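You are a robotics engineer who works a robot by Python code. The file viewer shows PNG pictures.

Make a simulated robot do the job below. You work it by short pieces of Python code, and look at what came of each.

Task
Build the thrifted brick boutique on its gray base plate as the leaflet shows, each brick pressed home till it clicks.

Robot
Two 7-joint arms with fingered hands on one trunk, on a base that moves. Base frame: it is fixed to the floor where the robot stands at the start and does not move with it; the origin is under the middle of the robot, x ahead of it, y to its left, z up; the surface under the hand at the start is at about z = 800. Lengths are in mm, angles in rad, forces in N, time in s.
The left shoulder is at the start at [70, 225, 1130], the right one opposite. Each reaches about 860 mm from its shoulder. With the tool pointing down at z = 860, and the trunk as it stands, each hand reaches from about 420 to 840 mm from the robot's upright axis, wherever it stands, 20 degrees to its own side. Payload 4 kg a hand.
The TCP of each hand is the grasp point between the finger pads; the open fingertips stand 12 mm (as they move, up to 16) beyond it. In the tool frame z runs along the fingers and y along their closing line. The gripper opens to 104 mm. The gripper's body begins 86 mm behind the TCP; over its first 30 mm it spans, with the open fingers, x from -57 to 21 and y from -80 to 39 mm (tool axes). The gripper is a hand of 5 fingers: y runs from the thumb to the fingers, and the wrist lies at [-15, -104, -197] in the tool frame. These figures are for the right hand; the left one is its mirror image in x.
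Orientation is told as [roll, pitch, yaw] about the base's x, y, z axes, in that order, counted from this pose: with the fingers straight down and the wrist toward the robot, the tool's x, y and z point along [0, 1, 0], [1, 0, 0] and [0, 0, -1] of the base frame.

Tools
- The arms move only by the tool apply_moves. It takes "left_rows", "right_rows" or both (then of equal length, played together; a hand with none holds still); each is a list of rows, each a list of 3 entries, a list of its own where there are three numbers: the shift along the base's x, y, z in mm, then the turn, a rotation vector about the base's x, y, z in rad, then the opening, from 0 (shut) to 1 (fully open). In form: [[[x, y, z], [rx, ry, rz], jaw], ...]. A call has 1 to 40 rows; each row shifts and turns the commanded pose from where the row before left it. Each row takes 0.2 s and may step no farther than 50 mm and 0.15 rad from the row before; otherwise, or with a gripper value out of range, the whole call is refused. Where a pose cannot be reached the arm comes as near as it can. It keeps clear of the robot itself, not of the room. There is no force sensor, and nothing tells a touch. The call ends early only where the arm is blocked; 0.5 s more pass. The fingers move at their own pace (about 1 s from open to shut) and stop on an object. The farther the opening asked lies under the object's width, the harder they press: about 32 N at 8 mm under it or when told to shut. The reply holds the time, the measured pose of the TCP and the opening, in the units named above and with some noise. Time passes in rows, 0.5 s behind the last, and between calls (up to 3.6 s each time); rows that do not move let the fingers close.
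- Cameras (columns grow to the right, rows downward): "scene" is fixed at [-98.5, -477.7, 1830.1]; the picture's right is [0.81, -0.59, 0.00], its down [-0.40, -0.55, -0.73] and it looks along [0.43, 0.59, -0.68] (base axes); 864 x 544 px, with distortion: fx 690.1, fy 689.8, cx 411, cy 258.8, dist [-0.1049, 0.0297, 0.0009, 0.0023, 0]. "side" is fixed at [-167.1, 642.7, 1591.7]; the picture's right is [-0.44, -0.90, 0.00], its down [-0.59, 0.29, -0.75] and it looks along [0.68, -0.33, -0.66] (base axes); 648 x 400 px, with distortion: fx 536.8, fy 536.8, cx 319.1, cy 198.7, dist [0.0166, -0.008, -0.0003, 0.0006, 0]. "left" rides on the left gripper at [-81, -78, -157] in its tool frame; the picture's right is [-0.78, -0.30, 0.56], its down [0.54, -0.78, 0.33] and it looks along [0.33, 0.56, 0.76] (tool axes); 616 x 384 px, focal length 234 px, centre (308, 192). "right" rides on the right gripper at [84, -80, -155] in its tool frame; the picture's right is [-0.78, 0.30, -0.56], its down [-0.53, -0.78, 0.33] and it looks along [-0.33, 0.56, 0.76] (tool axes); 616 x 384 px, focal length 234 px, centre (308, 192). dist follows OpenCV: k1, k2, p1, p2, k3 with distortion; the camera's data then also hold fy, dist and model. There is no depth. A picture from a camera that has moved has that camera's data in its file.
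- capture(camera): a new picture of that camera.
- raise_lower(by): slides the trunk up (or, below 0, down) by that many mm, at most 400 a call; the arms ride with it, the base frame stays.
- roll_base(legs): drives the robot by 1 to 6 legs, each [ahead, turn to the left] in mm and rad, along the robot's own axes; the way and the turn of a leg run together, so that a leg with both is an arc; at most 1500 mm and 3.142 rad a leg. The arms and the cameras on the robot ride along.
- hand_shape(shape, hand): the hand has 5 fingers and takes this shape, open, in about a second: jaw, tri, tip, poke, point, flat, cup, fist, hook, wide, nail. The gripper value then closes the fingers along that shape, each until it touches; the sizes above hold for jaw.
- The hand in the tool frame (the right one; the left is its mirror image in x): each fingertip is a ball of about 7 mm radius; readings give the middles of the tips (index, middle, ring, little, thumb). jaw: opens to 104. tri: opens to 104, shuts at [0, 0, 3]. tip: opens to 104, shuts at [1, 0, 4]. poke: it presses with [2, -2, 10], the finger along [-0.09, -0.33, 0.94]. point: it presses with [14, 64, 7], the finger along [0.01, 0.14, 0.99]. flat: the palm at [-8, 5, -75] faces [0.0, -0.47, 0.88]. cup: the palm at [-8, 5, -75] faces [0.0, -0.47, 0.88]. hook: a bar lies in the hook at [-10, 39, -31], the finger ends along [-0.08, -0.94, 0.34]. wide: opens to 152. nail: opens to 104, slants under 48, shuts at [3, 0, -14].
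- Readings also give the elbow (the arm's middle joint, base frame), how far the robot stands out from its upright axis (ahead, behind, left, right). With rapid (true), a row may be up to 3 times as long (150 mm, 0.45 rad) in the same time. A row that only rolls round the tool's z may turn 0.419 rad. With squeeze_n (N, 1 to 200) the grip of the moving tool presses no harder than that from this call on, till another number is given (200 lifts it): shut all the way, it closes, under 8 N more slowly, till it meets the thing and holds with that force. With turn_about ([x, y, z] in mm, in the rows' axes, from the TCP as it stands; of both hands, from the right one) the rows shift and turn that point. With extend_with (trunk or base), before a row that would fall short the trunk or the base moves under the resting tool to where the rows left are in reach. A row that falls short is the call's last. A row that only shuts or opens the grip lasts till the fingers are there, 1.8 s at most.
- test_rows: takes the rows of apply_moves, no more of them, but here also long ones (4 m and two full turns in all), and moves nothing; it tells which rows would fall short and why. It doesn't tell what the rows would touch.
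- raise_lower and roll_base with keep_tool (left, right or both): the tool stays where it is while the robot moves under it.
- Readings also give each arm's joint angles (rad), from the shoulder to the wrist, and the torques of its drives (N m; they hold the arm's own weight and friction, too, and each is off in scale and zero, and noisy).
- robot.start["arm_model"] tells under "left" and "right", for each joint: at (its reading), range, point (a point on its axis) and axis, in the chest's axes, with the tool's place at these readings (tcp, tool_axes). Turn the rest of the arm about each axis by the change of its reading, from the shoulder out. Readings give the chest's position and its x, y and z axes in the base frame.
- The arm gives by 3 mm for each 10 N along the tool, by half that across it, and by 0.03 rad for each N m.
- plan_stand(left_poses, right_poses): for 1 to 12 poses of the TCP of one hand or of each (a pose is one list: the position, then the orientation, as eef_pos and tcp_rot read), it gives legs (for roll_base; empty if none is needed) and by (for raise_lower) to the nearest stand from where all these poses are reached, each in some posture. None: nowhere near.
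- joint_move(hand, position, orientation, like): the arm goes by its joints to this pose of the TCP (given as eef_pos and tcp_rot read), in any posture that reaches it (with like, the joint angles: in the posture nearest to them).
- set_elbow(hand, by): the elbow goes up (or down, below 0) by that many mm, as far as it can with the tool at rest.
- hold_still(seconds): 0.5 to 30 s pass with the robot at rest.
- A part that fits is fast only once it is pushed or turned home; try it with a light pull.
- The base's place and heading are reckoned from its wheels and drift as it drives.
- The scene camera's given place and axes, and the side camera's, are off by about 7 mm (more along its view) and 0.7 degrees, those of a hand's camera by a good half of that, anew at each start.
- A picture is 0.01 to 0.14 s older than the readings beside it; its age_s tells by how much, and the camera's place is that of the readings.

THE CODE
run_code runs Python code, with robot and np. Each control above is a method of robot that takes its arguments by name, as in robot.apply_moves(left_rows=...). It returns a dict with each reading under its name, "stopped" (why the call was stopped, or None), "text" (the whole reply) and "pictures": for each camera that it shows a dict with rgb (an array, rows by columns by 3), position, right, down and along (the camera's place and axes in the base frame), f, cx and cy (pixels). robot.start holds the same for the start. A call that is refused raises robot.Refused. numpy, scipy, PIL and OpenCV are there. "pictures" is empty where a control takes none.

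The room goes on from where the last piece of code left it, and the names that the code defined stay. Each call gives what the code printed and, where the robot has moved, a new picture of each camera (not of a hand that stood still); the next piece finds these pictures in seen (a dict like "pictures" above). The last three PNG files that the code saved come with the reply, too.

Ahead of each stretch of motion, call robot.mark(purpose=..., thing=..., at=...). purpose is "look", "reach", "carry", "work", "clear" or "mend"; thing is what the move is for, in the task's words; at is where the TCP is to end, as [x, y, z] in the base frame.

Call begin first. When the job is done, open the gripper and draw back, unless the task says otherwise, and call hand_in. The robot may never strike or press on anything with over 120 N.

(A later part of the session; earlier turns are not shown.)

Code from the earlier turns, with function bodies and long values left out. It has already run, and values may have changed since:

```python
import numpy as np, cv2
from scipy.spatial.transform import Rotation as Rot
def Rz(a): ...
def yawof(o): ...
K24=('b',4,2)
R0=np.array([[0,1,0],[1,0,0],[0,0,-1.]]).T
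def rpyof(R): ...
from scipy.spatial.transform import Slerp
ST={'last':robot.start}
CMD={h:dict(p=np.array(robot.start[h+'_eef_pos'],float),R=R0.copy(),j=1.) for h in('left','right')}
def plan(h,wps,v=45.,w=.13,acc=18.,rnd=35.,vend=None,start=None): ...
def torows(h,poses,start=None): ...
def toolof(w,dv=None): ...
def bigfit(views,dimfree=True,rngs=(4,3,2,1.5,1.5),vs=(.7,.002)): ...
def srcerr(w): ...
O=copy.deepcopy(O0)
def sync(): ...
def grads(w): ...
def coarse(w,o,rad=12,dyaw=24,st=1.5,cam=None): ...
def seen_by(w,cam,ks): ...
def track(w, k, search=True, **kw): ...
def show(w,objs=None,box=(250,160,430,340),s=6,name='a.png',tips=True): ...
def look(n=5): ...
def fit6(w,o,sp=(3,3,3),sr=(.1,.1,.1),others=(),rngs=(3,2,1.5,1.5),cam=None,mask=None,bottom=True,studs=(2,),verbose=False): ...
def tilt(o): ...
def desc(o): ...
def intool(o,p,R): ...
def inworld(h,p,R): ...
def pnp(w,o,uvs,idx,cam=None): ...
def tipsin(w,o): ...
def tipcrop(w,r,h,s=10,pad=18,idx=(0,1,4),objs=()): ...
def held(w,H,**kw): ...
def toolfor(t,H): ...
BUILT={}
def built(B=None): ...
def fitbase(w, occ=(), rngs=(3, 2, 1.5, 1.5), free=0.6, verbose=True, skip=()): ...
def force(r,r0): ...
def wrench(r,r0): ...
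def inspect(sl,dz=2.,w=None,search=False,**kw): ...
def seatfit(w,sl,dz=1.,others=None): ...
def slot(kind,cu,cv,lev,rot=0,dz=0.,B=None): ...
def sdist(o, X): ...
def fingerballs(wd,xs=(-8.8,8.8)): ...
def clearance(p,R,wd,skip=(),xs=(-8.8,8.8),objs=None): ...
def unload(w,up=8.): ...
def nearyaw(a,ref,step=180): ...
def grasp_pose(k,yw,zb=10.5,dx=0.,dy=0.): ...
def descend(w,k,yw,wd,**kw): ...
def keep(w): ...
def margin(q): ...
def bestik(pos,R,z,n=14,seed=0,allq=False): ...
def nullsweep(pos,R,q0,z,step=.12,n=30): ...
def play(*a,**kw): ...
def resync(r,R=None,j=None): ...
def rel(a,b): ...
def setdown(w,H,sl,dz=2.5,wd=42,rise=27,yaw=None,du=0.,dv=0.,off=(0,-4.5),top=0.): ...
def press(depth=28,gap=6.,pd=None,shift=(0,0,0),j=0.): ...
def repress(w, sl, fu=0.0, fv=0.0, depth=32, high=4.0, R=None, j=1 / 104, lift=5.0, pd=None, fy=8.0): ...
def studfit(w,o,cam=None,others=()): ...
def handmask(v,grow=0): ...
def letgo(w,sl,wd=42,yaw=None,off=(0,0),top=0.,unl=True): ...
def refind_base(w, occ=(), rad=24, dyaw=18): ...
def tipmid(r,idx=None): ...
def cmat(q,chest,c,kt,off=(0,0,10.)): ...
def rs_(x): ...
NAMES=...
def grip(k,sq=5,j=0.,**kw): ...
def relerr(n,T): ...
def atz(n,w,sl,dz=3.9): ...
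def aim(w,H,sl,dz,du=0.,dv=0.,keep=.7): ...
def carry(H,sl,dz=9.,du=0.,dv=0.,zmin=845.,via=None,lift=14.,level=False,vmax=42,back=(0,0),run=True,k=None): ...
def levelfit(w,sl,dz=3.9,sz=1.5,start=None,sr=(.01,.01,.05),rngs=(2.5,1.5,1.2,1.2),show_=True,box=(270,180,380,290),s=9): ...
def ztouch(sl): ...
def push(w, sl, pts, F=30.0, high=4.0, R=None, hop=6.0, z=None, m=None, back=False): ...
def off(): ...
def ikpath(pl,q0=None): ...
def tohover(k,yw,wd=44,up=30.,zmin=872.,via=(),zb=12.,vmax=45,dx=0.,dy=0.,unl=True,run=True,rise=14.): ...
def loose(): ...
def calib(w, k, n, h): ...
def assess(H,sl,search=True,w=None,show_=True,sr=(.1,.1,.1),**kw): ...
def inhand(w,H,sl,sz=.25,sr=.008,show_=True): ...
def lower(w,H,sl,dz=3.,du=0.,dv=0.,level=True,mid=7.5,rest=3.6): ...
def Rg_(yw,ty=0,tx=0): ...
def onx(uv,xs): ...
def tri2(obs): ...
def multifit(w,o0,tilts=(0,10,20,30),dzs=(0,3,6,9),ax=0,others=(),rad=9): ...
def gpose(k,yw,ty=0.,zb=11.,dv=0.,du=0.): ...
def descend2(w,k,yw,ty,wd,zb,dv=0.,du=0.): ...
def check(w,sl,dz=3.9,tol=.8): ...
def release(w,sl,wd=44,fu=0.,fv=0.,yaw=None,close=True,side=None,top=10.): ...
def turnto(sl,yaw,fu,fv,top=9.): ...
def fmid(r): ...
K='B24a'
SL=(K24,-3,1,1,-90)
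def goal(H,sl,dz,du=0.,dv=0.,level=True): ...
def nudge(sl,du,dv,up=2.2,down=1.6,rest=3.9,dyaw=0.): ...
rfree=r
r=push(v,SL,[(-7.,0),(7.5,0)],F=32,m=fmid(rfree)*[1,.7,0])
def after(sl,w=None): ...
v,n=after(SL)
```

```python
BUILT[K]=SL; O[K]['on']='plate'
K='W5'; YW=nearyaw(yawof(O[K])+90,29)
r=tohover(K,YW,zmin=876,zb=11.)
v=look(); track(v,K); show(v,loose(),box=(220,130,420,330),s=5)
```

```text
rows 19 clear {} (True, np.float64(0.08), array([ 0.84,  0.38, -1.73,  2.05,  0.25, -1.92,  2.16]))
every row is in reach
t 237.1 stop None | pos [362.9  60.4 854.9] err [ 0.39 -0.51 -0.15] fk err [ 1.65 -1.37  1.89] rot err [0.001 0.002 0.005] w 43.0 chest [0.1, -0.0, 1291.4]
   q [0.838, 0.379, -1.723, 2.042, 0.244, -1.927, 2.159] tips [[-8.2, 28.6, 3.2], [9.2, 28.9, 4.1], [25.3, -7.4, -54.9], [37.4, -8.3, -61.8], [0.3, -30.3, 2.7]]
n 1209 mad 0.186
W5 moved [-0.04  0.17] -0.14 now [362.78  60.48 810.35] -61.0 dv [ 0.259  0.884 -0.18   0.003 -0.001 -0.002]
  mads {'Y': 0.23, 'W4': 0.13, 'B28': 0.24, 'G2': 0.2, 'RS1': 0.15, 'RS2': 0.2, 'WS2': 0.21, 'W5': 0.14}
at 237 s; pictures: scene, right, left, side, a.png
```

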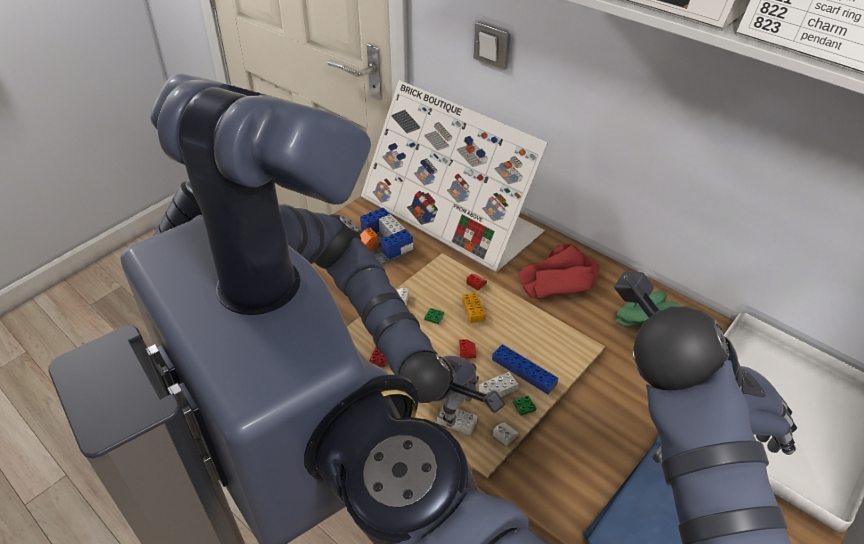

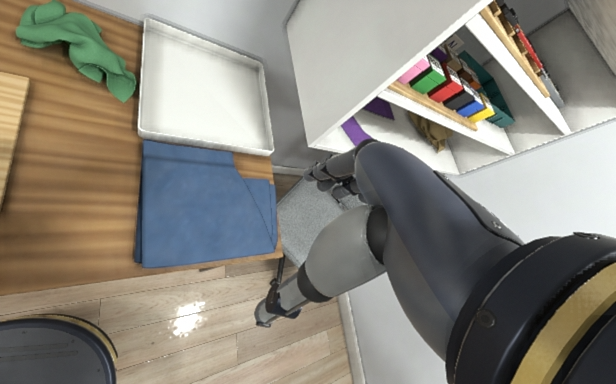

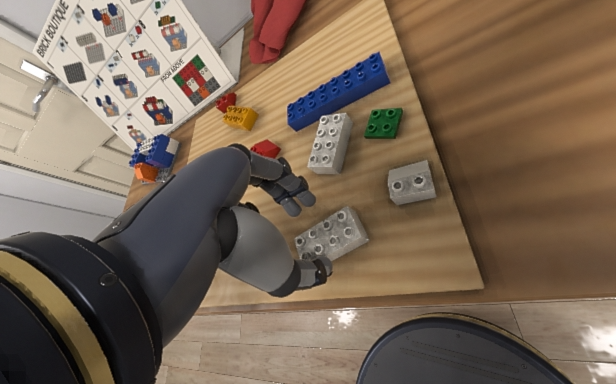

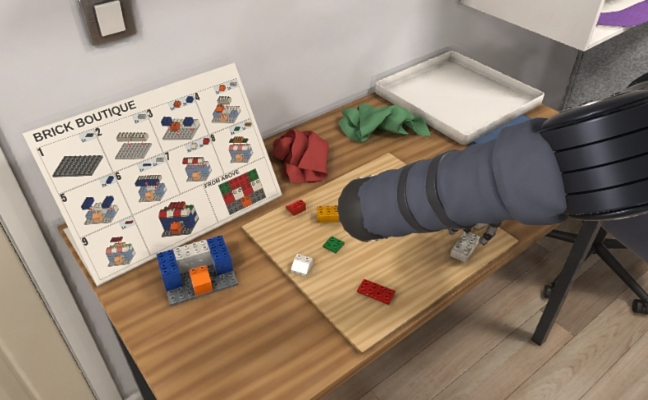

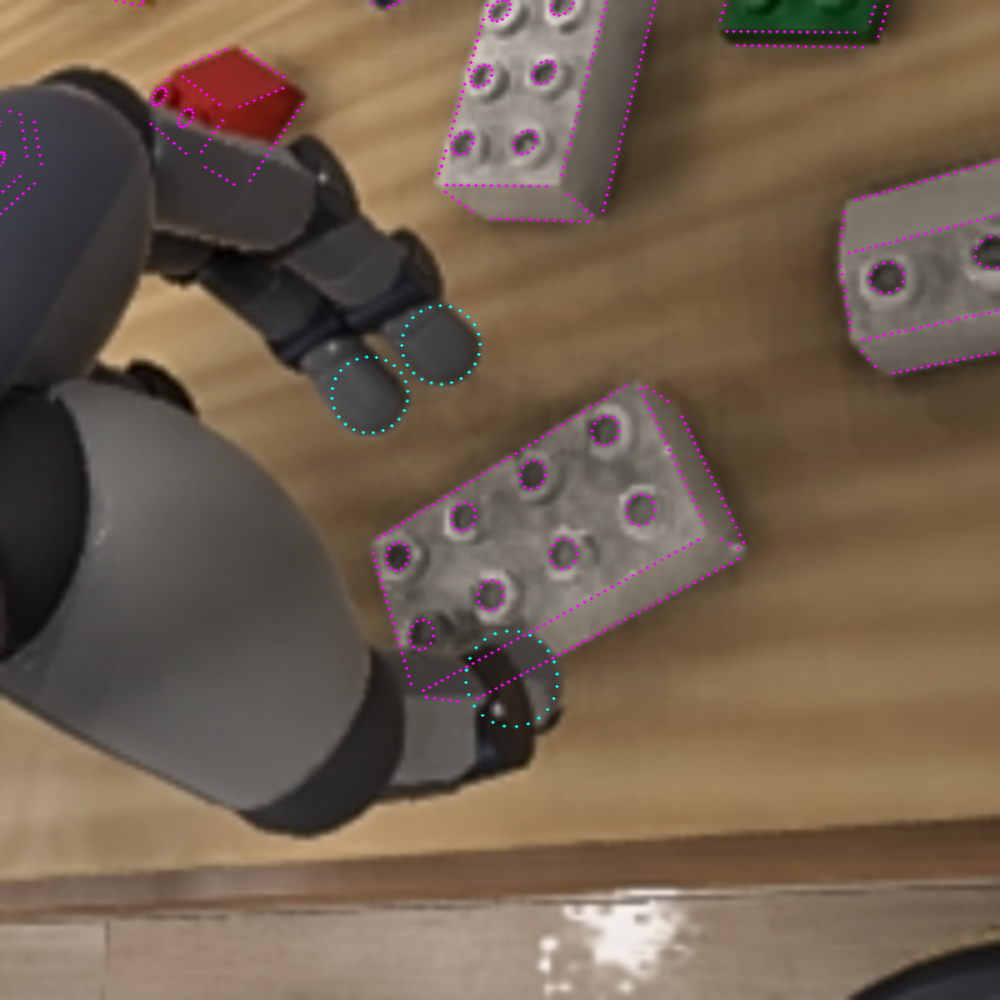

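```python
r=descend(v,K,YW,44,zb=11.)
v=look(); p0=O[K]['p'].copy(); track(v,K,rad=4.5,dyaw=9); tp=np.array(tipsin(v,O[K])); print(tp)
assert np.linalg.norm(O[K]['p']-p0)<1.5 and abs(tp[2,0])<2.5 and abs(tp[0,1]+tp[2,1])<5
v,n,H=grip(K); H=calib(v,K,n,H); HT=H
```

```text
clear {}
t 238.2 stop None | pos [363.5  59.3 826.3] err [ 1.61 -1.4   1.23] fk err [ 1.24 -1.9   2.9 ] rot err [-0.001  0.001  0.005] w 43.0 chest [0.0, -0.0, 1291.6]
   q [0.81, 0.37, -1.761, 1.967, 0.209, -1.859, 2.178] tips [[-8.2, 28.6, 3.2], [9.2, 28.9, 4.1], [25.3, -7.4, -54.9], [37.4, -8.3, -61.8], [0.3, -30.3, 2.7]]
n 1256 mad 0.192
W5 moved [-0.04  0.01] 0.07 now [362.74  60.48 810.35] -60.94 dv [-0.168  0.697 -0.494  0.002 -0.001 -0.001]
  mads {'Y': 0.25, 'W4': 0.14, 'B28': 0.22, 'G1': 0.26, 'G2': 0.18, 'RS1': 0.16, 'RS2': 0.5, 'WS1': 0.49, 'WS2': 0.19, 'W5': 0.16}
[[  9.   28.7  12.9]
 [ -8.4  28.9  12. ]
 [  0.8 -30.2  13.2]]
t 239.5 stop None | pos [363.6  59.4 826.5] err [ 1.71 -1.3   1.43] fk err [ 1.55 -1.37  2.57] rot err [-0.001  0.001  0.005] w 29.2 chest [0.1, -0.1, 1291.6]
   q [0.81, 0.372, -1.761, 1.967, 0.209, -1.857, 2.178] tips [[-8.9, 22.3, 3.5], [8.6, 20.6, 2.8], [25.4, -7.9, -59.3], [35.9, -7.9, -64.7], [0.2, -22.0, 3.0]]
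held p [361.98  60.12 811.06] yaw -60.03 tilt [0.54 1.36] sd [0.19 0.29 0.45 0.4  0.36 0.26] mad 0.11 n 160
   in tool [ 0.8  -1.22 15.3 ] tips in brick [[9.7, 23.5, 11.9], [-7.9, 22.0, 12.2], [0.1, -20.7, 12.4]]
n 1228 mad 0.195
W5 moved [ 0.25 -0.17] -0.36 now [362.23  59.94 810.35] -60.39 dv [-0.181  0.578 -0.307  0.002 -0.002 -0.002]
  mads {'Y': 0.26, 'W4': 0.14, 'B28': 0.21, 'G1': 0.2, 'G2': 0.2, 'RS1': 0.12, 'RS2': 0.5, 'WS1': 0.39, 'WS2': 0.16, 'W5': 0.23}
in tool [ 0.63 -1.02 16.19] bias [-0.17  0.21  0.92]
at 240 s; pictures: scene, left, side, a.png
```

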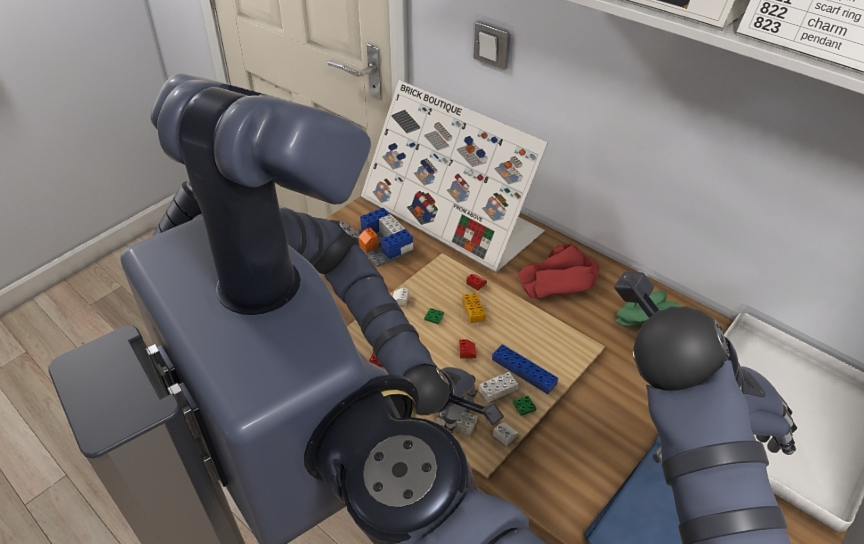

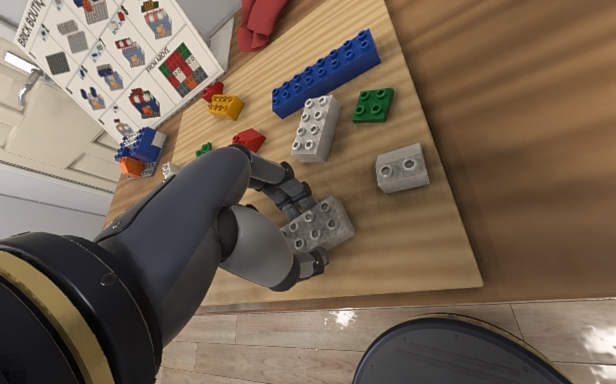

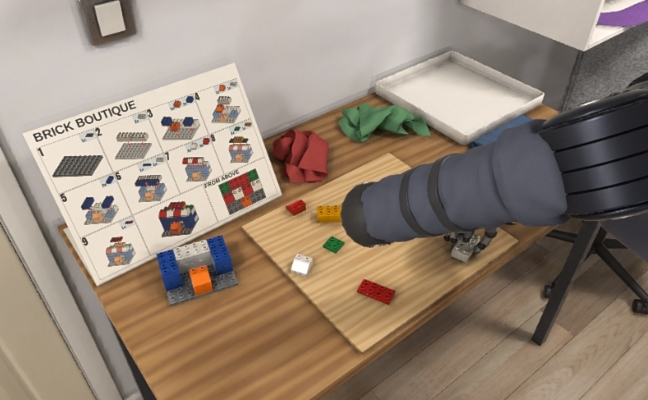

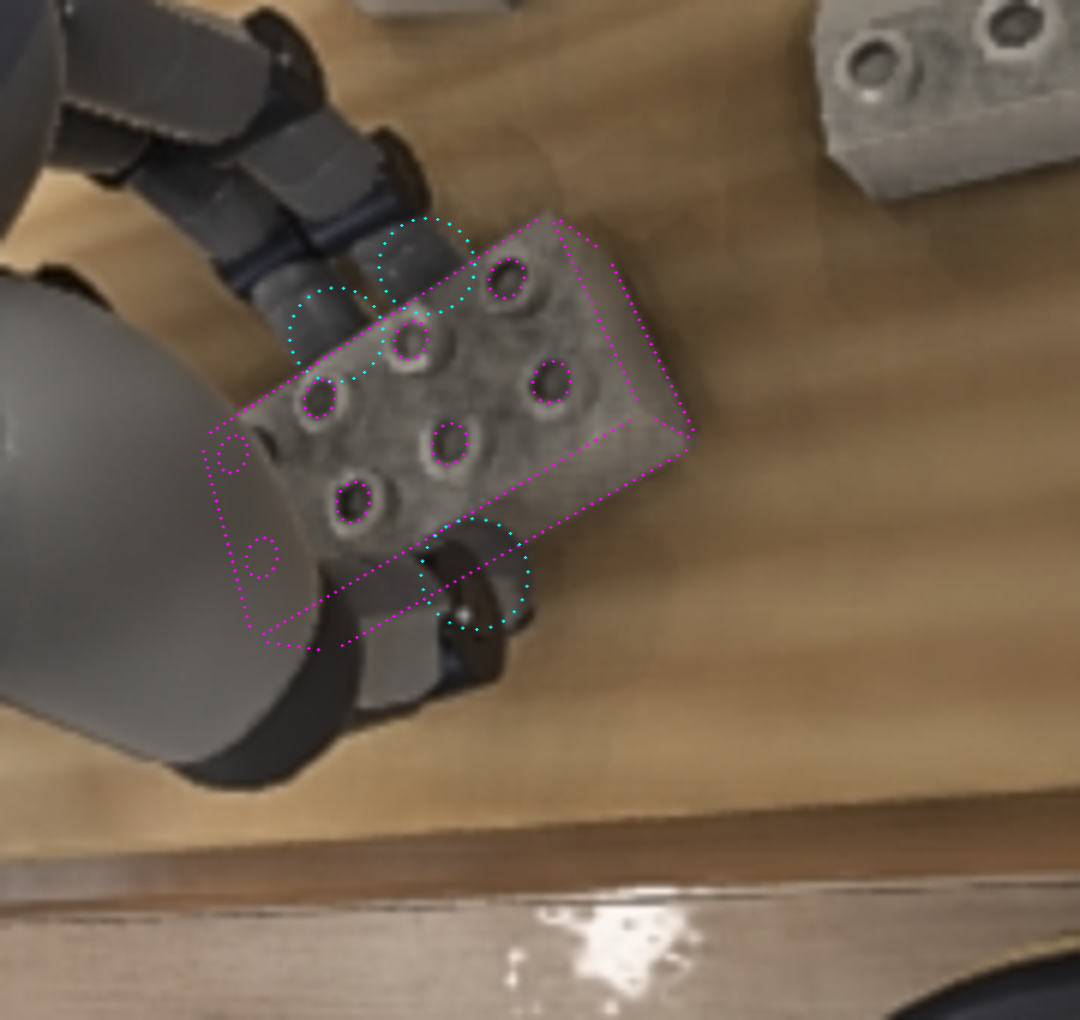

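```python
ST['bias']=np.array([0,0,.2]); HT=dict(HT,p=np.array([.8,-1.22,15.5]))
SL=(K24,-2,2,2)
def carry2(H,sl,dz=12,du=0.,dv=0.,back=(0,0),zb=None,via=(),lift=26.,level=True,vmax=42,run=True):
    g,Rg=goal(H,sl,dz,du,dv,level); c=CMD['left']; b=O['base']['R']@[back[0],back[1],0]; zt=max(g[2]+12,(zb or 0)+H['p'][2])
    d=(g-c['p'])*[1,1,0]; L=np.linalg.norm(d); d/=L; sl_=Slerp([0,1],Rot.from_matrix([c['R']@R0.T,Rg@R0.T])); Rf=lambda t:sl_(t).as_matrix()@R0
    z1=c['p'][2]+max(lift+8,36)
    mid=list(via) or [(np.r_[(c['p']+d*30)[:2],z1],Rf(.08),None),(np.r_[(g-d*min(130,L*.45))[:2],zt],Rg,None)]
    pl=plan('left',[(c['p']+[0,0,lift],None,None)]+mid+[(np.r_[(g+b)[:2],zt],Rg,None),(g+b*.4+[0,0,7],None,None),(g,None,None)],v=vmax,acc=9,rnd=14,vend=4)
    t=robot.test_rows(left_rows=torows('left',pl[:40]))['text']; print(len(pl),ikpath(pl),'yaw',np.degrees(rpyof(Rg)).round(1),t[:200].split('\n')[0])
    if not run: return pl
    assert 'every row' in t
    robot.mark(purpose='carry',thing=NAMES[K],at=[float(a) for a in g-[0,0,dz]]); return play(pl)
r=carry2(HT,SL,dz=12,zb=868); rfree=r
v=look(); refind_base(v,rad=4.5,dyaw=3); v,n,H=assess(HT,SL,w=v)
```

```text
20 (True, np.float64(0.11), array([ 1.19,  1.15, -1.79,  0.95,  2.24, -0.43, -0.65])) yaw [ 0.   0.  -3.2] every row is in reach
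t 244.2 stop None | pos [568.2 578.3 873.5] err [ 0.97 -2.3   0.12] fk err [ 1.04 -1.01  2.24] rot err [0.002 0.002 0.007] w 28.4 chest [0.1, 0.2, 1290.9]
   q [1.173, 1.155, -1.756, 0.965, 2.164, -0.431, -0.59] tips [[-7.3, 21.1, 4.5], [8.6, 20.8, 2.5], [25.8, -6.6, -64.8], [37.7, -6.0, -68.3], [0.2, -22.0, 3.0]]
base -> [532.761 552.057 800.676] -92.94210845015022
base moved [-0.06 -0.03] -0.02 dv [ 0.042  0.022 -0.065  0.003 -0.005  0.   ] mads {'base': (288, 0.24), 'W1': (19, 0.41), 'W2': (17, 0.3), 'O22': (44, 0.13), 'B22a': (20, 0.23), 'B22b': (37, 0.43), 'OS': (123, 0.25), 'W3': (120, 0.29), 'B24b': (216, 0.24), 'B24a': (76, 0.28)}
held p [567.02 579.4  858.37] yaw -93.09 tilt [0.87 0.85] sd [0.21 0.31 0.46 0.41 0.36 0.25] mad 0.15 n 160
   in tool [ 0.72 -1.41 16.03] tips in brick [[7.8, 22.7, 11.4], [-8.1, 22.3, 13.2], [0.5, -20.4, 13.3]]
   off slot, plate axes (u,v,z) [ 2.89  0.86 12.19] turn [ 0.87  0.85 -0.13]
   tool err [ 1.09 -2.07  1.02] [ 0.005 -0.005  0.008]
at 244 s; pictures: scene, left, side, a.png
```

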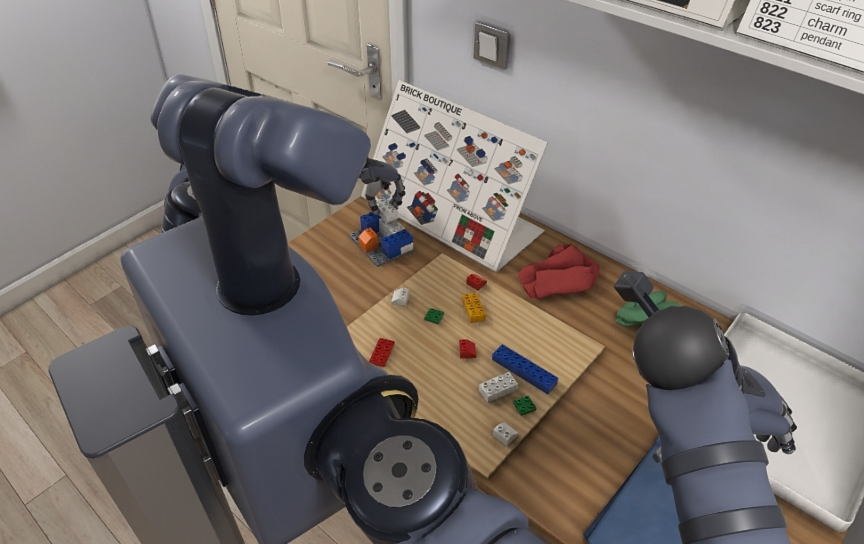

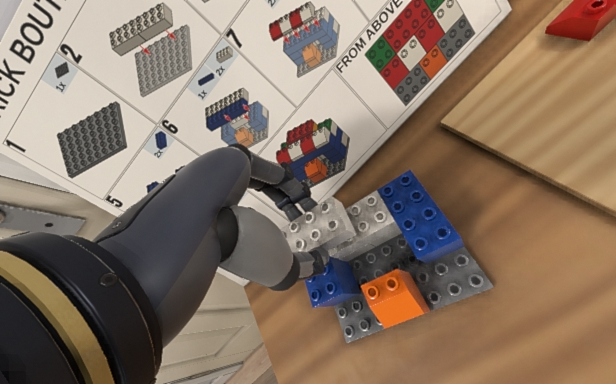

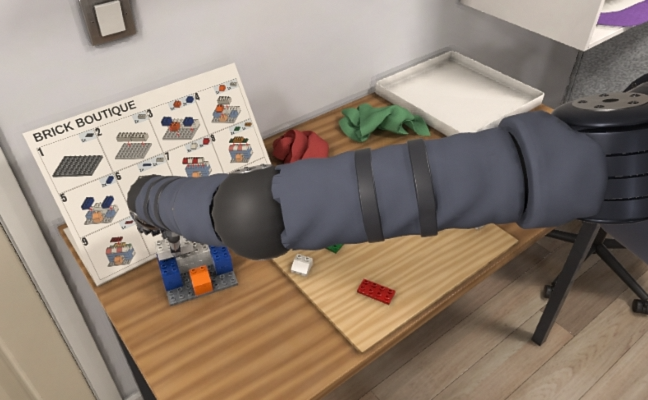

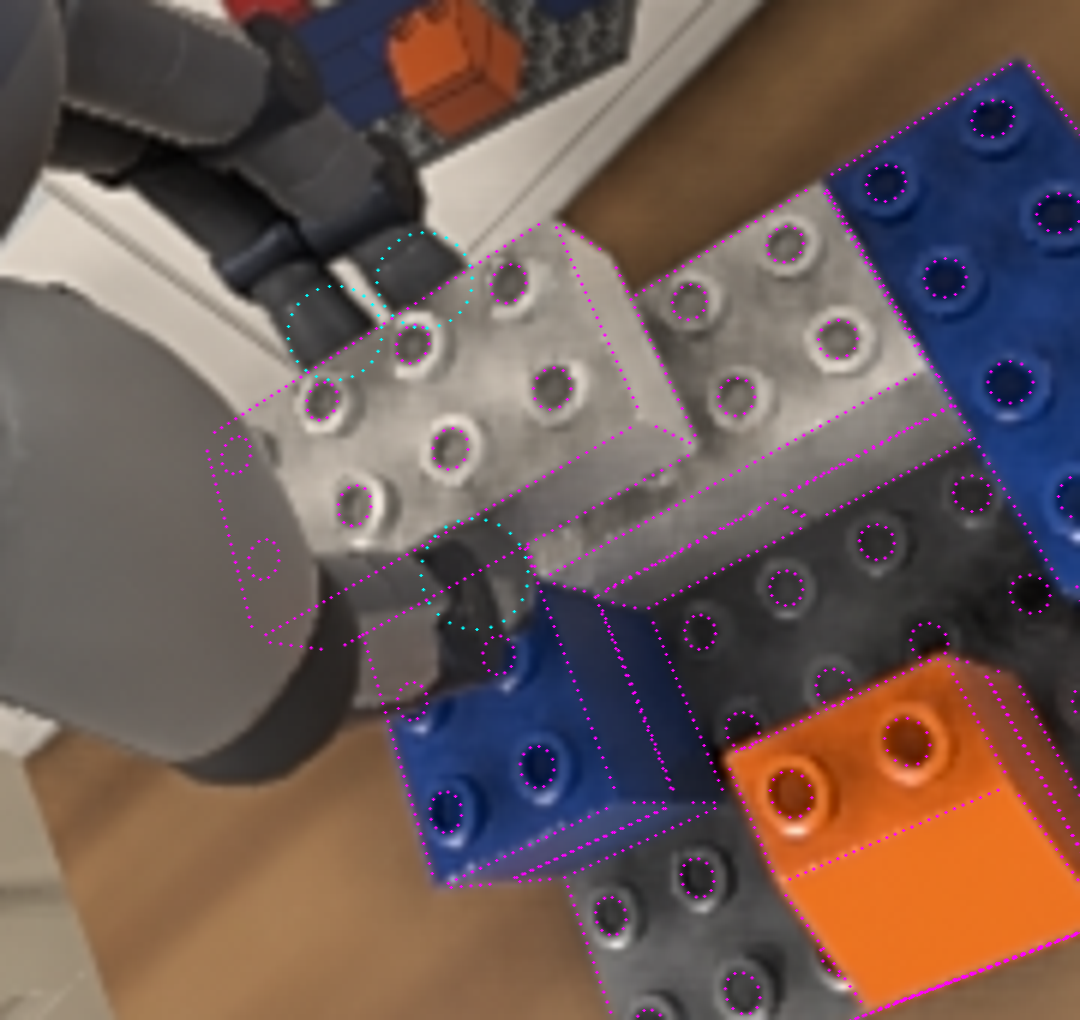

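```python
v,n,H2=lower(v,H,SL,dz=3.0,mid=8,rest=3.9); print(studfit(v,slot(*SL,dz=3.9),others=built()))
```

```text
t 245.2 stop None | pos [567.  582.9 865.3] err [ 0.47 -0.64  1.12] fk err [ 1.66 -1.33  2.58] rot err [ 0.003 -0.     0.005] w 26.4 chest [1.0, -0.2, 1290.2]
   q [1.133, 1.14, -1.721, 0.929, 2.201, -0.435, -0.641] tips [[-8.5, 21.5, 4.1], [9.0, 20.9, 4.3], [24.8, -4.3, -64.1], [37.7, -6.0, -68.3], [0.2, -22.0, 3.0]]
force [ 1.6 -0.   0.8]
base moved [0.  0.3] 0.01 dv [-0.002 -0.212  0.824  0.003 -0.005  0.   ] mads {'base': (291, 0.24), 'W1': (20, 0.25), 'W2': (17, 0.37), 'O22': (46, 0.19), 'B22a': (22, 0.25), 'B22b': (39, 0.5), 'OS': (129, 0.27), 'W3': (121, 0.33), 'B24b': (220, 0.27), 'B24a': (70, 0.29)}
level fit p [566.35 583.22 850.5 ] yaw -92.92 tilt [-0.04 -0.09] sd [0.2  0.3  0.47 0.34 0.31 0.26] mad 0.13 n 158
   off slot, plate axes (u,v,z) [-0.58  0.01  4.32] turn [-0.04 -0.09  0.03]
   if it rests at 3.9 : [-0.8   0.23  3.9 ]
in tool [ 0.87 -1.17 16.36]
{(1, -1): [-0.74, 0.24], (3, -1): [-0.71, 0.2], (3, 1): [-0.83, 0.31]}
at 245 s; pictures: scene, left, side, a.png
```

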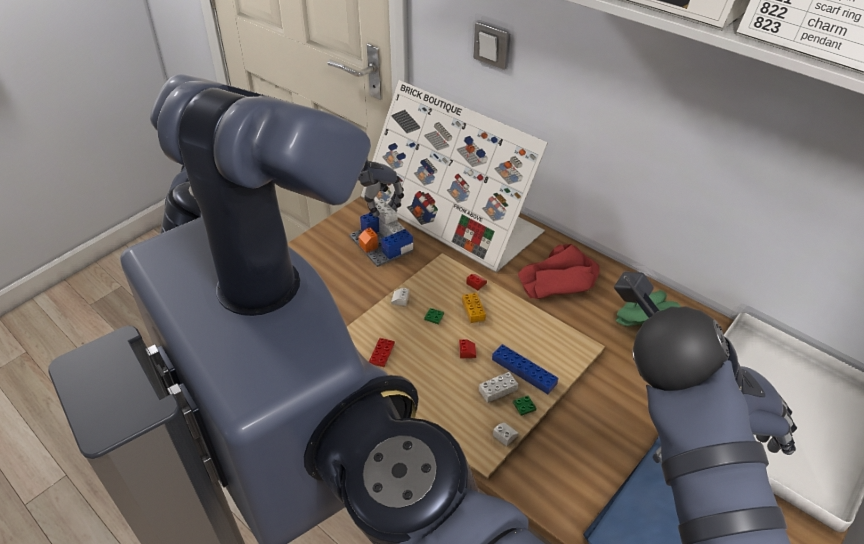

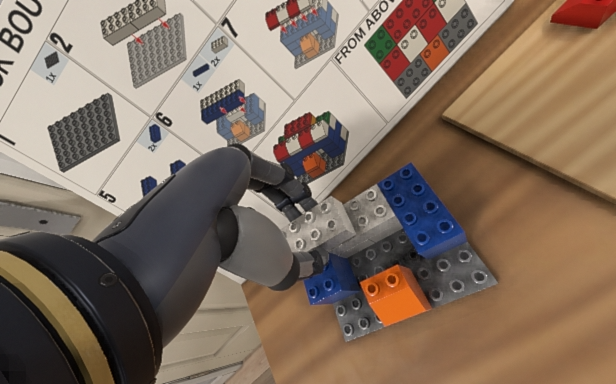

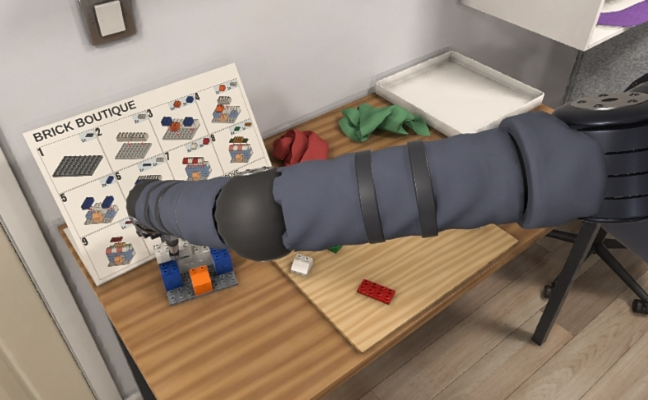

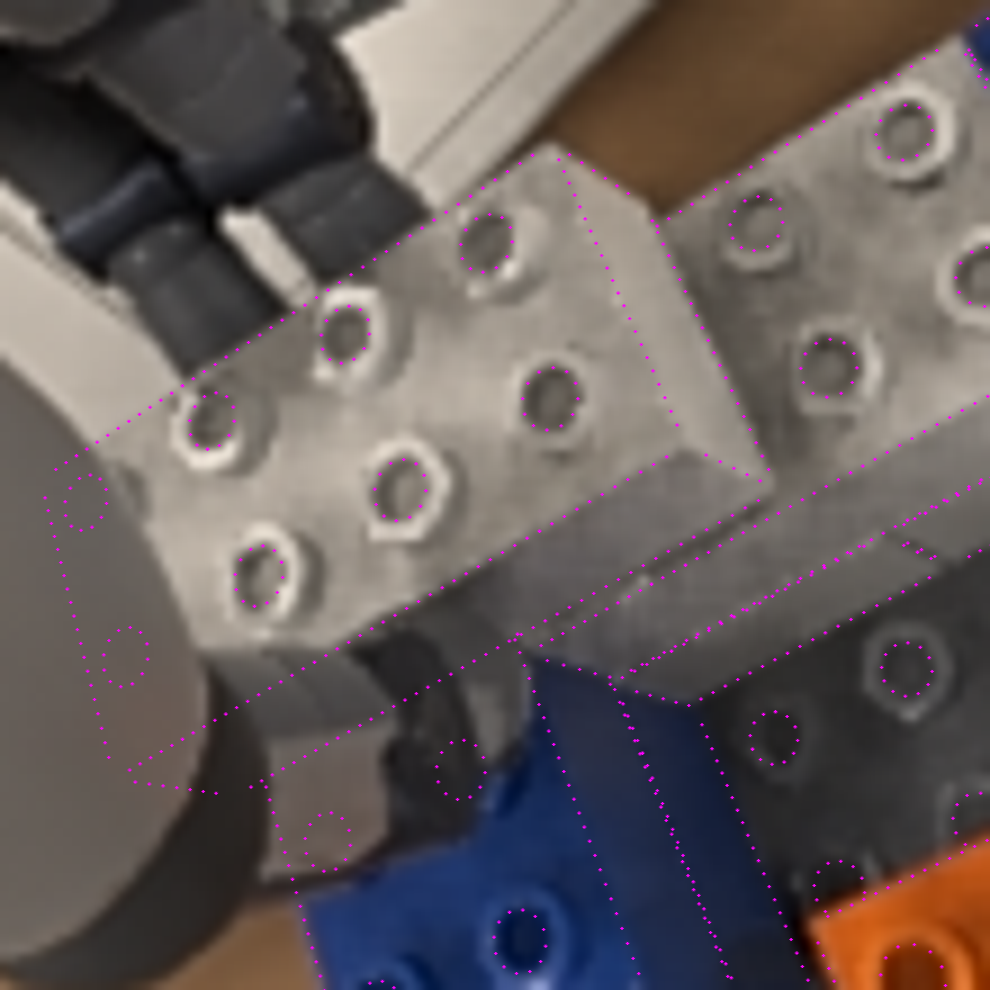

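```python
def slide(sl,du,dv,dz=0.,rest=3.9,dyaw=0.):
    c=CMD['left']; B=O['base']['R']; q=c['p']+B@[du,dv,dz]; R=Rz(np.radians(dyaw))@c['R']
    r=play([(q,R,c['j'])]); print('force',force(r,rfree).round(1))
    w=look(); fitbase(w,[slot(*sl,dz=rest)]); n=levelfit(w,sl,rest); print(studfit(w,slot(*sl,dz=rest),others=built())); return w,n
v,n=slide(SL,.7,-.1,0.)
```

```text
t 245.4 stop None | pos [567.  582.9 865.1] err [0.61 0.06 0.92] fk err [ 1.9  -0.22  2.5 ] rot err [ 0.003 -0.     0.005] w 26.4 chest [1.2, -0.0, 1290.2]
   q [1.133, 1.14, -1.721, 0.929, 2.199, -0.435, -0.641] tips [[-8.5, 21.5, 4.1], [9.0, 20.9, 4.3], [24.8, -4.3, -64.1], [37.7, -6.0, -68.3], [0.2, -22.0, 3.0]]
force [ 2.2  0.1 -0.2]
base moved [-0.01  0.22] -0.03 dv [ 0.005 -0.154  0.788  0.003 -0.005  0.   ] mads {'base': (291, 0.25), 'W1': (20, 0.2), 'W2': (17, 0.47), 'O22': (46, 0.18), 'B22a': (22, 0.26), 'B22b': (39, 0.55), 'OS': (130, 0.26), 'W3': (121, 0.34), 'B24b': (220, 0.26), 'B24a': (70, 0.3)}
level fit p [566.48 583.46 850.35] yaw -93.13 tilt [-0.02 -0.25] sd [0.2  0.29 0.46 0.34 0.31 0.25] mad 0.13 n 159
   off slot, plate axes (u,v,z) [-0.62  0.13  4.18] turn [-0.02 -0.25 -0.15]
   if it rests at 3.9 : [-0.77  0.27  3.9 ]
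{(1, -1): [-0.81, 0.27], (3, -1): [-0.8, 0.23], (3, 1): [-0.79, 0.21]}
at 245 s; pictures: scene, side, a.png
```

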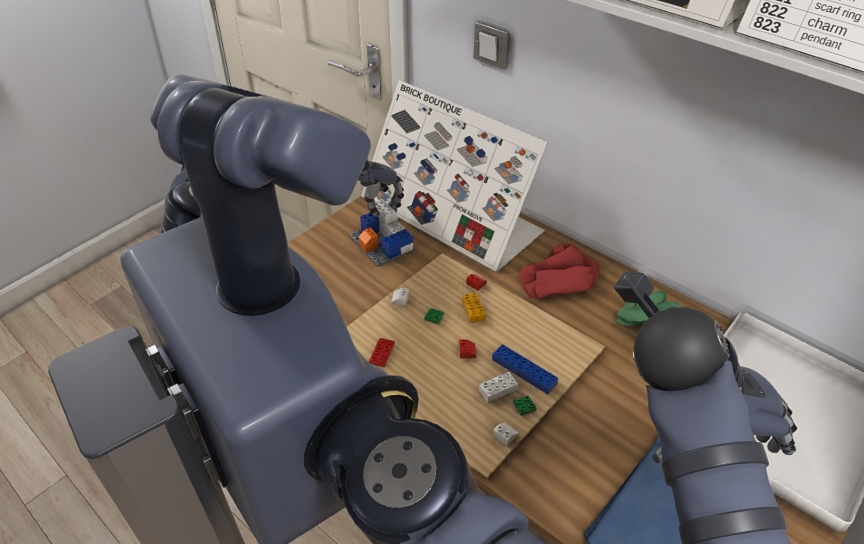

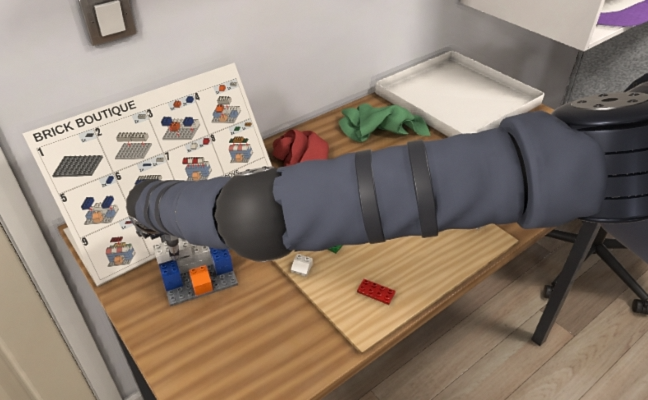

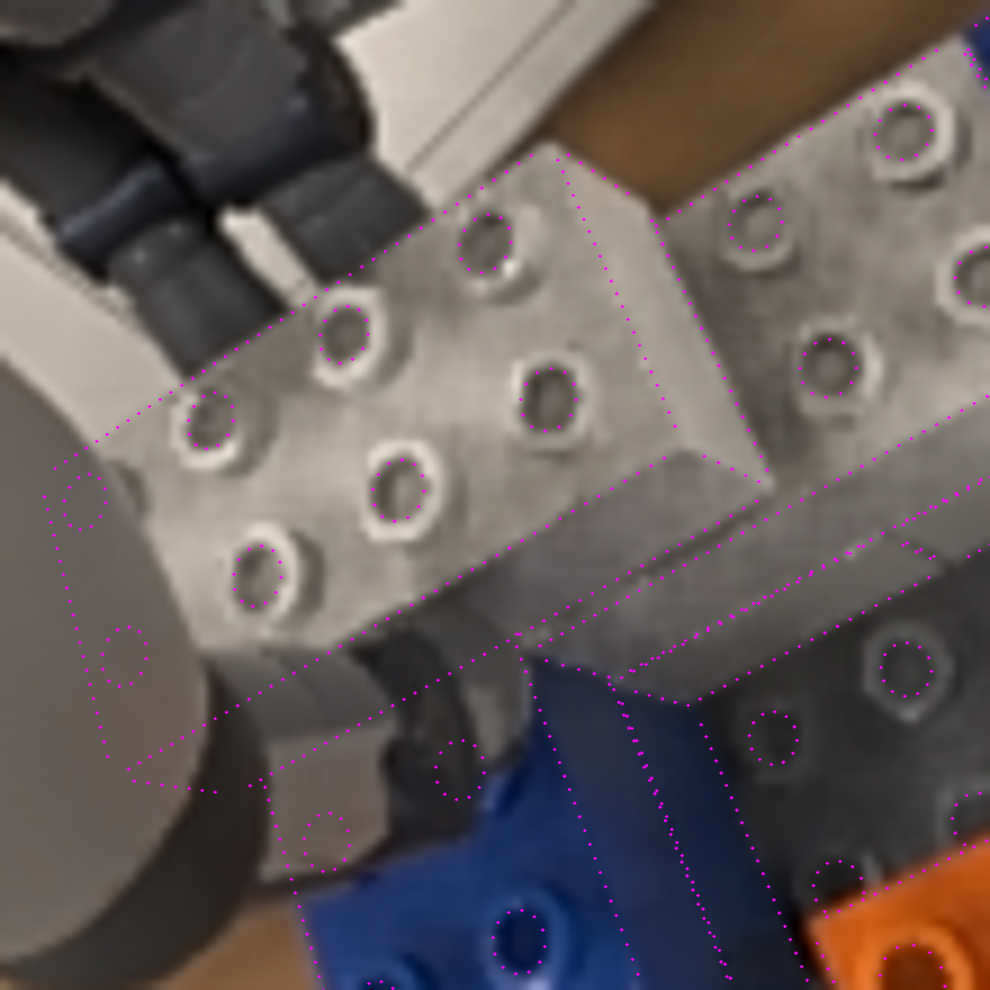

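```python
v,n=nudge(SL,.2,-.1,up=2.0,down=2.0)
```

```text
t 246.4 stop None | pos [566.9 580.3 866. ] err [ 0.62 -2.35  1.82] fk err [ 2.65 -1.7   2.8 ] rot err [0.003 0.002 0.005] w 26.6 chest [1.2, 0.1, 1290.2]
   q [1.136, 1.14, -1.724, 0.934, 2.194, -0.433, -0.632] tips [[-8.5, 21.5, 4.1], [9.0, 20.9, 4.3], [24.8, -4.3, -64.1], [37.7, -6.0, -68.3], [0.2, -22.0, 3.0]]
force [ 0.8 -0.2  1. ]
base moved [-0.01 -0.4 ] 0.1 dv [ 0.007  0.278  0.406  0.004 -0.005 -0.   ] mads {'base': (290, 0.24), 'W1': (20, 0.34), 'W2': (17, 0.31), 'O22': (45, 0.14), 'B22a': (22, 0.27), 'B22b': (39, 0.53), 'OS': (129, 0.27), 'W3': (120, 0.34), 'B24b': (220, 0.26), 'B24a': (69, 0.29)}
level fit p [566.49 582.05 850.16] yaw -93.05 tilt [-0.03  0.23] sd [0.2  0.29 0.47 0.33 0.32 0.25] mad 0.11 n 159
   off slot, plate axes (u,v,z) [0.44 0.25 3.98] turn [-0.03  0.23 -0.16]
   if it rests at 3.9 : [0.39 0.29 3.9 ]
{(1, -1): [0.6, 0.28], (3, -1): [0.64, 0.11]}
at 246 s; pictures: scene, side, a.png
```

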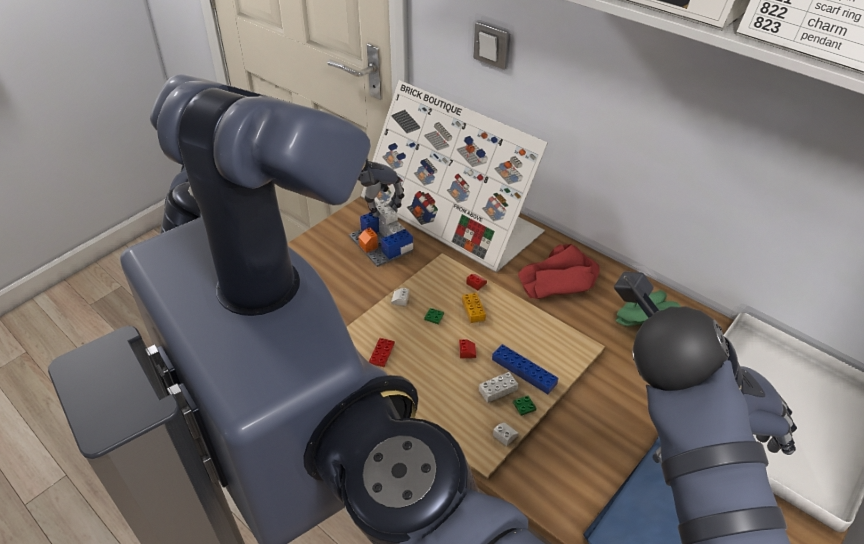

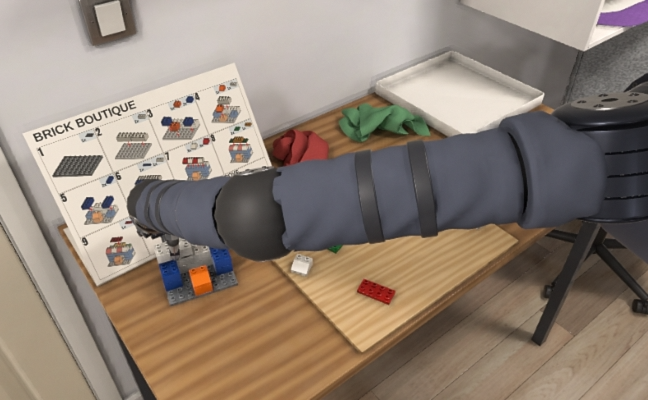

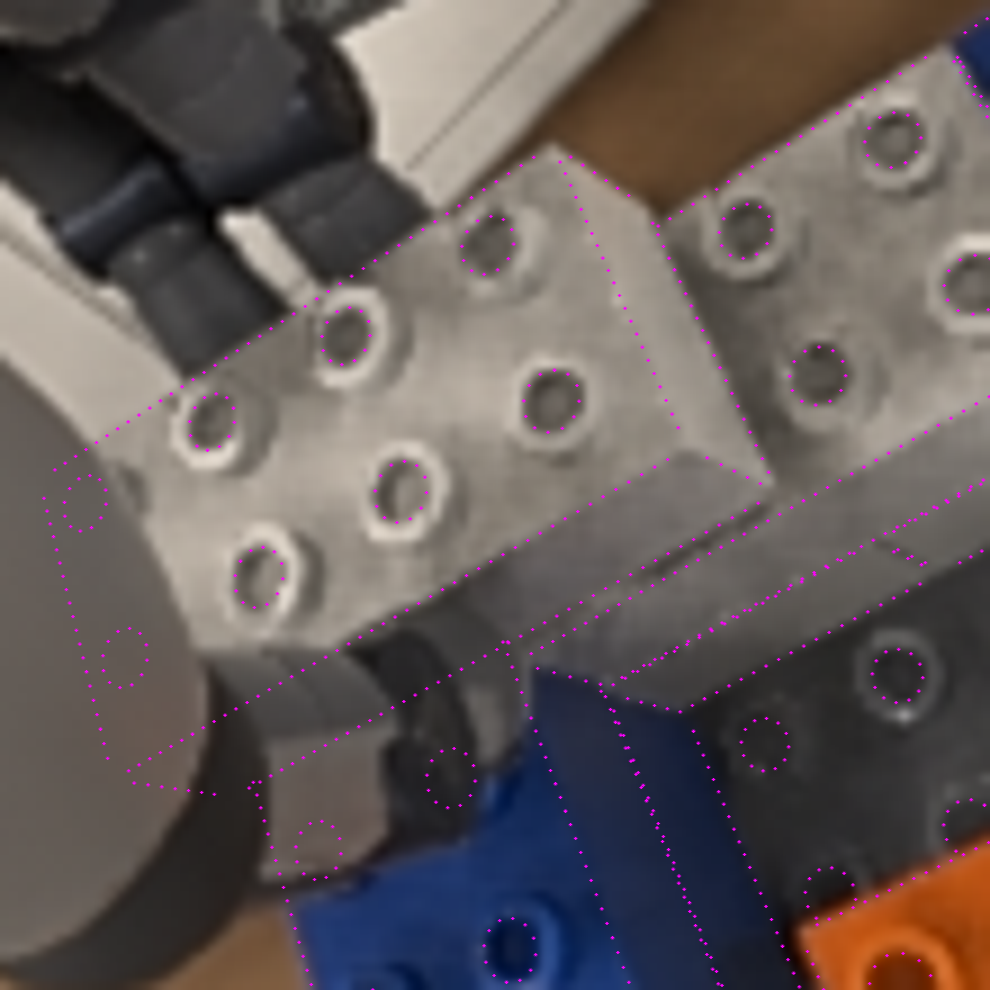

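```python
r=release(v,SL,44,fv=-7.,side=-1.); rfree=r
v=look(); assert check(v,SL)
r=push(v,SL,[(0,-7.),(0,7.)],F=32,m=fmid(rfree)*[1,.7,0])
v,n=after(SL)
```

```text
t 250.7 stop None | pos [556.6 582.2 889.8] err [ 0.89 -1.62  0.21] fk err [ 1.08 -1.8   1.52] rot err [0.002 0.002 0.002] w 0.0 chest [0.6, -0.0, 1290.3]
   q [1.21, 1.22, -1.765, 1.051, 2.091, -0.442, -0.524] tips [[-7.9, 3.2, 3.2], [9.8, 2.9, 3.9], [24.2, -7.0, -56.2], [36.1, -8.6, -62.4], [0.1, -7.2, 3.1]]
base moved [-0.08  0.01] -0.03 dv [ 0.058 -0.004  0.48   0.003 -0.005  0.   ] mads {'base': (279, 0.25), 'W1': (18, 0.2), 'W2': (16, 0.31), 'O22': (38, 1.22), 'B22a': (18, 0.32), 'B22b': (33, 0.5), 'OS': (113, 0.33), 'W3': (114, 0.26), 'B24b': (204, 0.25), 'B24a': (98, 0.18)}
level fit p [566.47 582.12 849.74] yaw -92.69 tilt [-0.46 -0.  ] sd [0.23 0.38 0.8  0.38 0.39 0.33] mad 0.17 n 144
   off slot, plate axes (u,v,z) [0.35 0.29 3.56] turn [-0.46 -0.01  0.23]
   if it rests at 3.9 : [0.5  0.12 3.9 ]
   if it rests at 3.9 : [0.5  0.12 3.9 ]
{(3, -1): [0.55, 0.03], (3, 1): [0.63, 0.05]}
t 254.6 stop None | pos [572.2 582.  879. ] err [ 8.53 -2.84 21.17] fk err [ 6.96 -5.92 17.95] rot err [-0.003 -0.033  0.01 ] w 0.0 chest [-3.2, -5.1, 1292.6]
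   q [1.112, 1.143, -1.67, 0.925, 2.197, -0.431, -0.648] tips [[-9.1, 0.7, 3.0], [8.6, 2.1, 2.6], [25.2, -4.4, -65.6], [37.0, -5.0, -70.0], [-0.2, -4.8, 1.4]]
force [ 6.6 -1.2 28.6] rows 18
base -> [531.103 550.655 800.676] -92.92335065977504
base moved [0.47 1.03] 0.06 dv [-0.053 -0.114  1.418  0.005 -0.003  0.   ] mads {'base': (297, 0.25), 'W1': (20, 0.11), 'W2': (17, 0.32), 'O22': (43, 0.09), 'B22a': (21, 0.31), 'B22b': (38, 0.54), 'OS': (125, 0.21), 'W3': (120, 0.27), 'B24b': (217, 0.27), 'B24a': (103, 0.17)}
base moved [0.03 0.07] -0.0 dv [-0.022 -0.048  1.421  0.005 -0.003  0.   ] mads {'base': (297, 0.25), 'W1': (20, 0.11), 'W2': (17, 0.32), 'O22': (43, 0.09), 'B22a': (21, 0.31), 'B22b': (38, 0.54), 'OS': (125, 0.21), 'W3': (120, 0.27), 'B24b': (217, 0.26), 'B24a': (103, 0.17)}
level fit p [564.76 581.59 846.99] yaw -93.21 tilt [ 0.29 -0.25] sd [0.23 0.27 0.68 0.34 0.39 0.18] mad 0.11 n 194
   off slot, plate axes (u,v,z) [ 0.55 -0.38  0.82] turn [ 0.29 -0.25 -0.35]
   if it rests at 0.0 : [0.15 0.   0.  ]
   seat dz -0.24 tilt [0.2 0.2] mad 0.15 | level: dz -0.46 mad 0.14 n 191
[[10.6, 7.2, 30.3], [-7.1, 8.4, 30.8], [1.8, 1.5, 31.7]] {(1, -1): [0.13, -0.27], (3, -1): [0.17, -0.17], (3, 1): [0.55, -0.17]}
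at 255 s; pictures: scene, right, left, side, a.png
```

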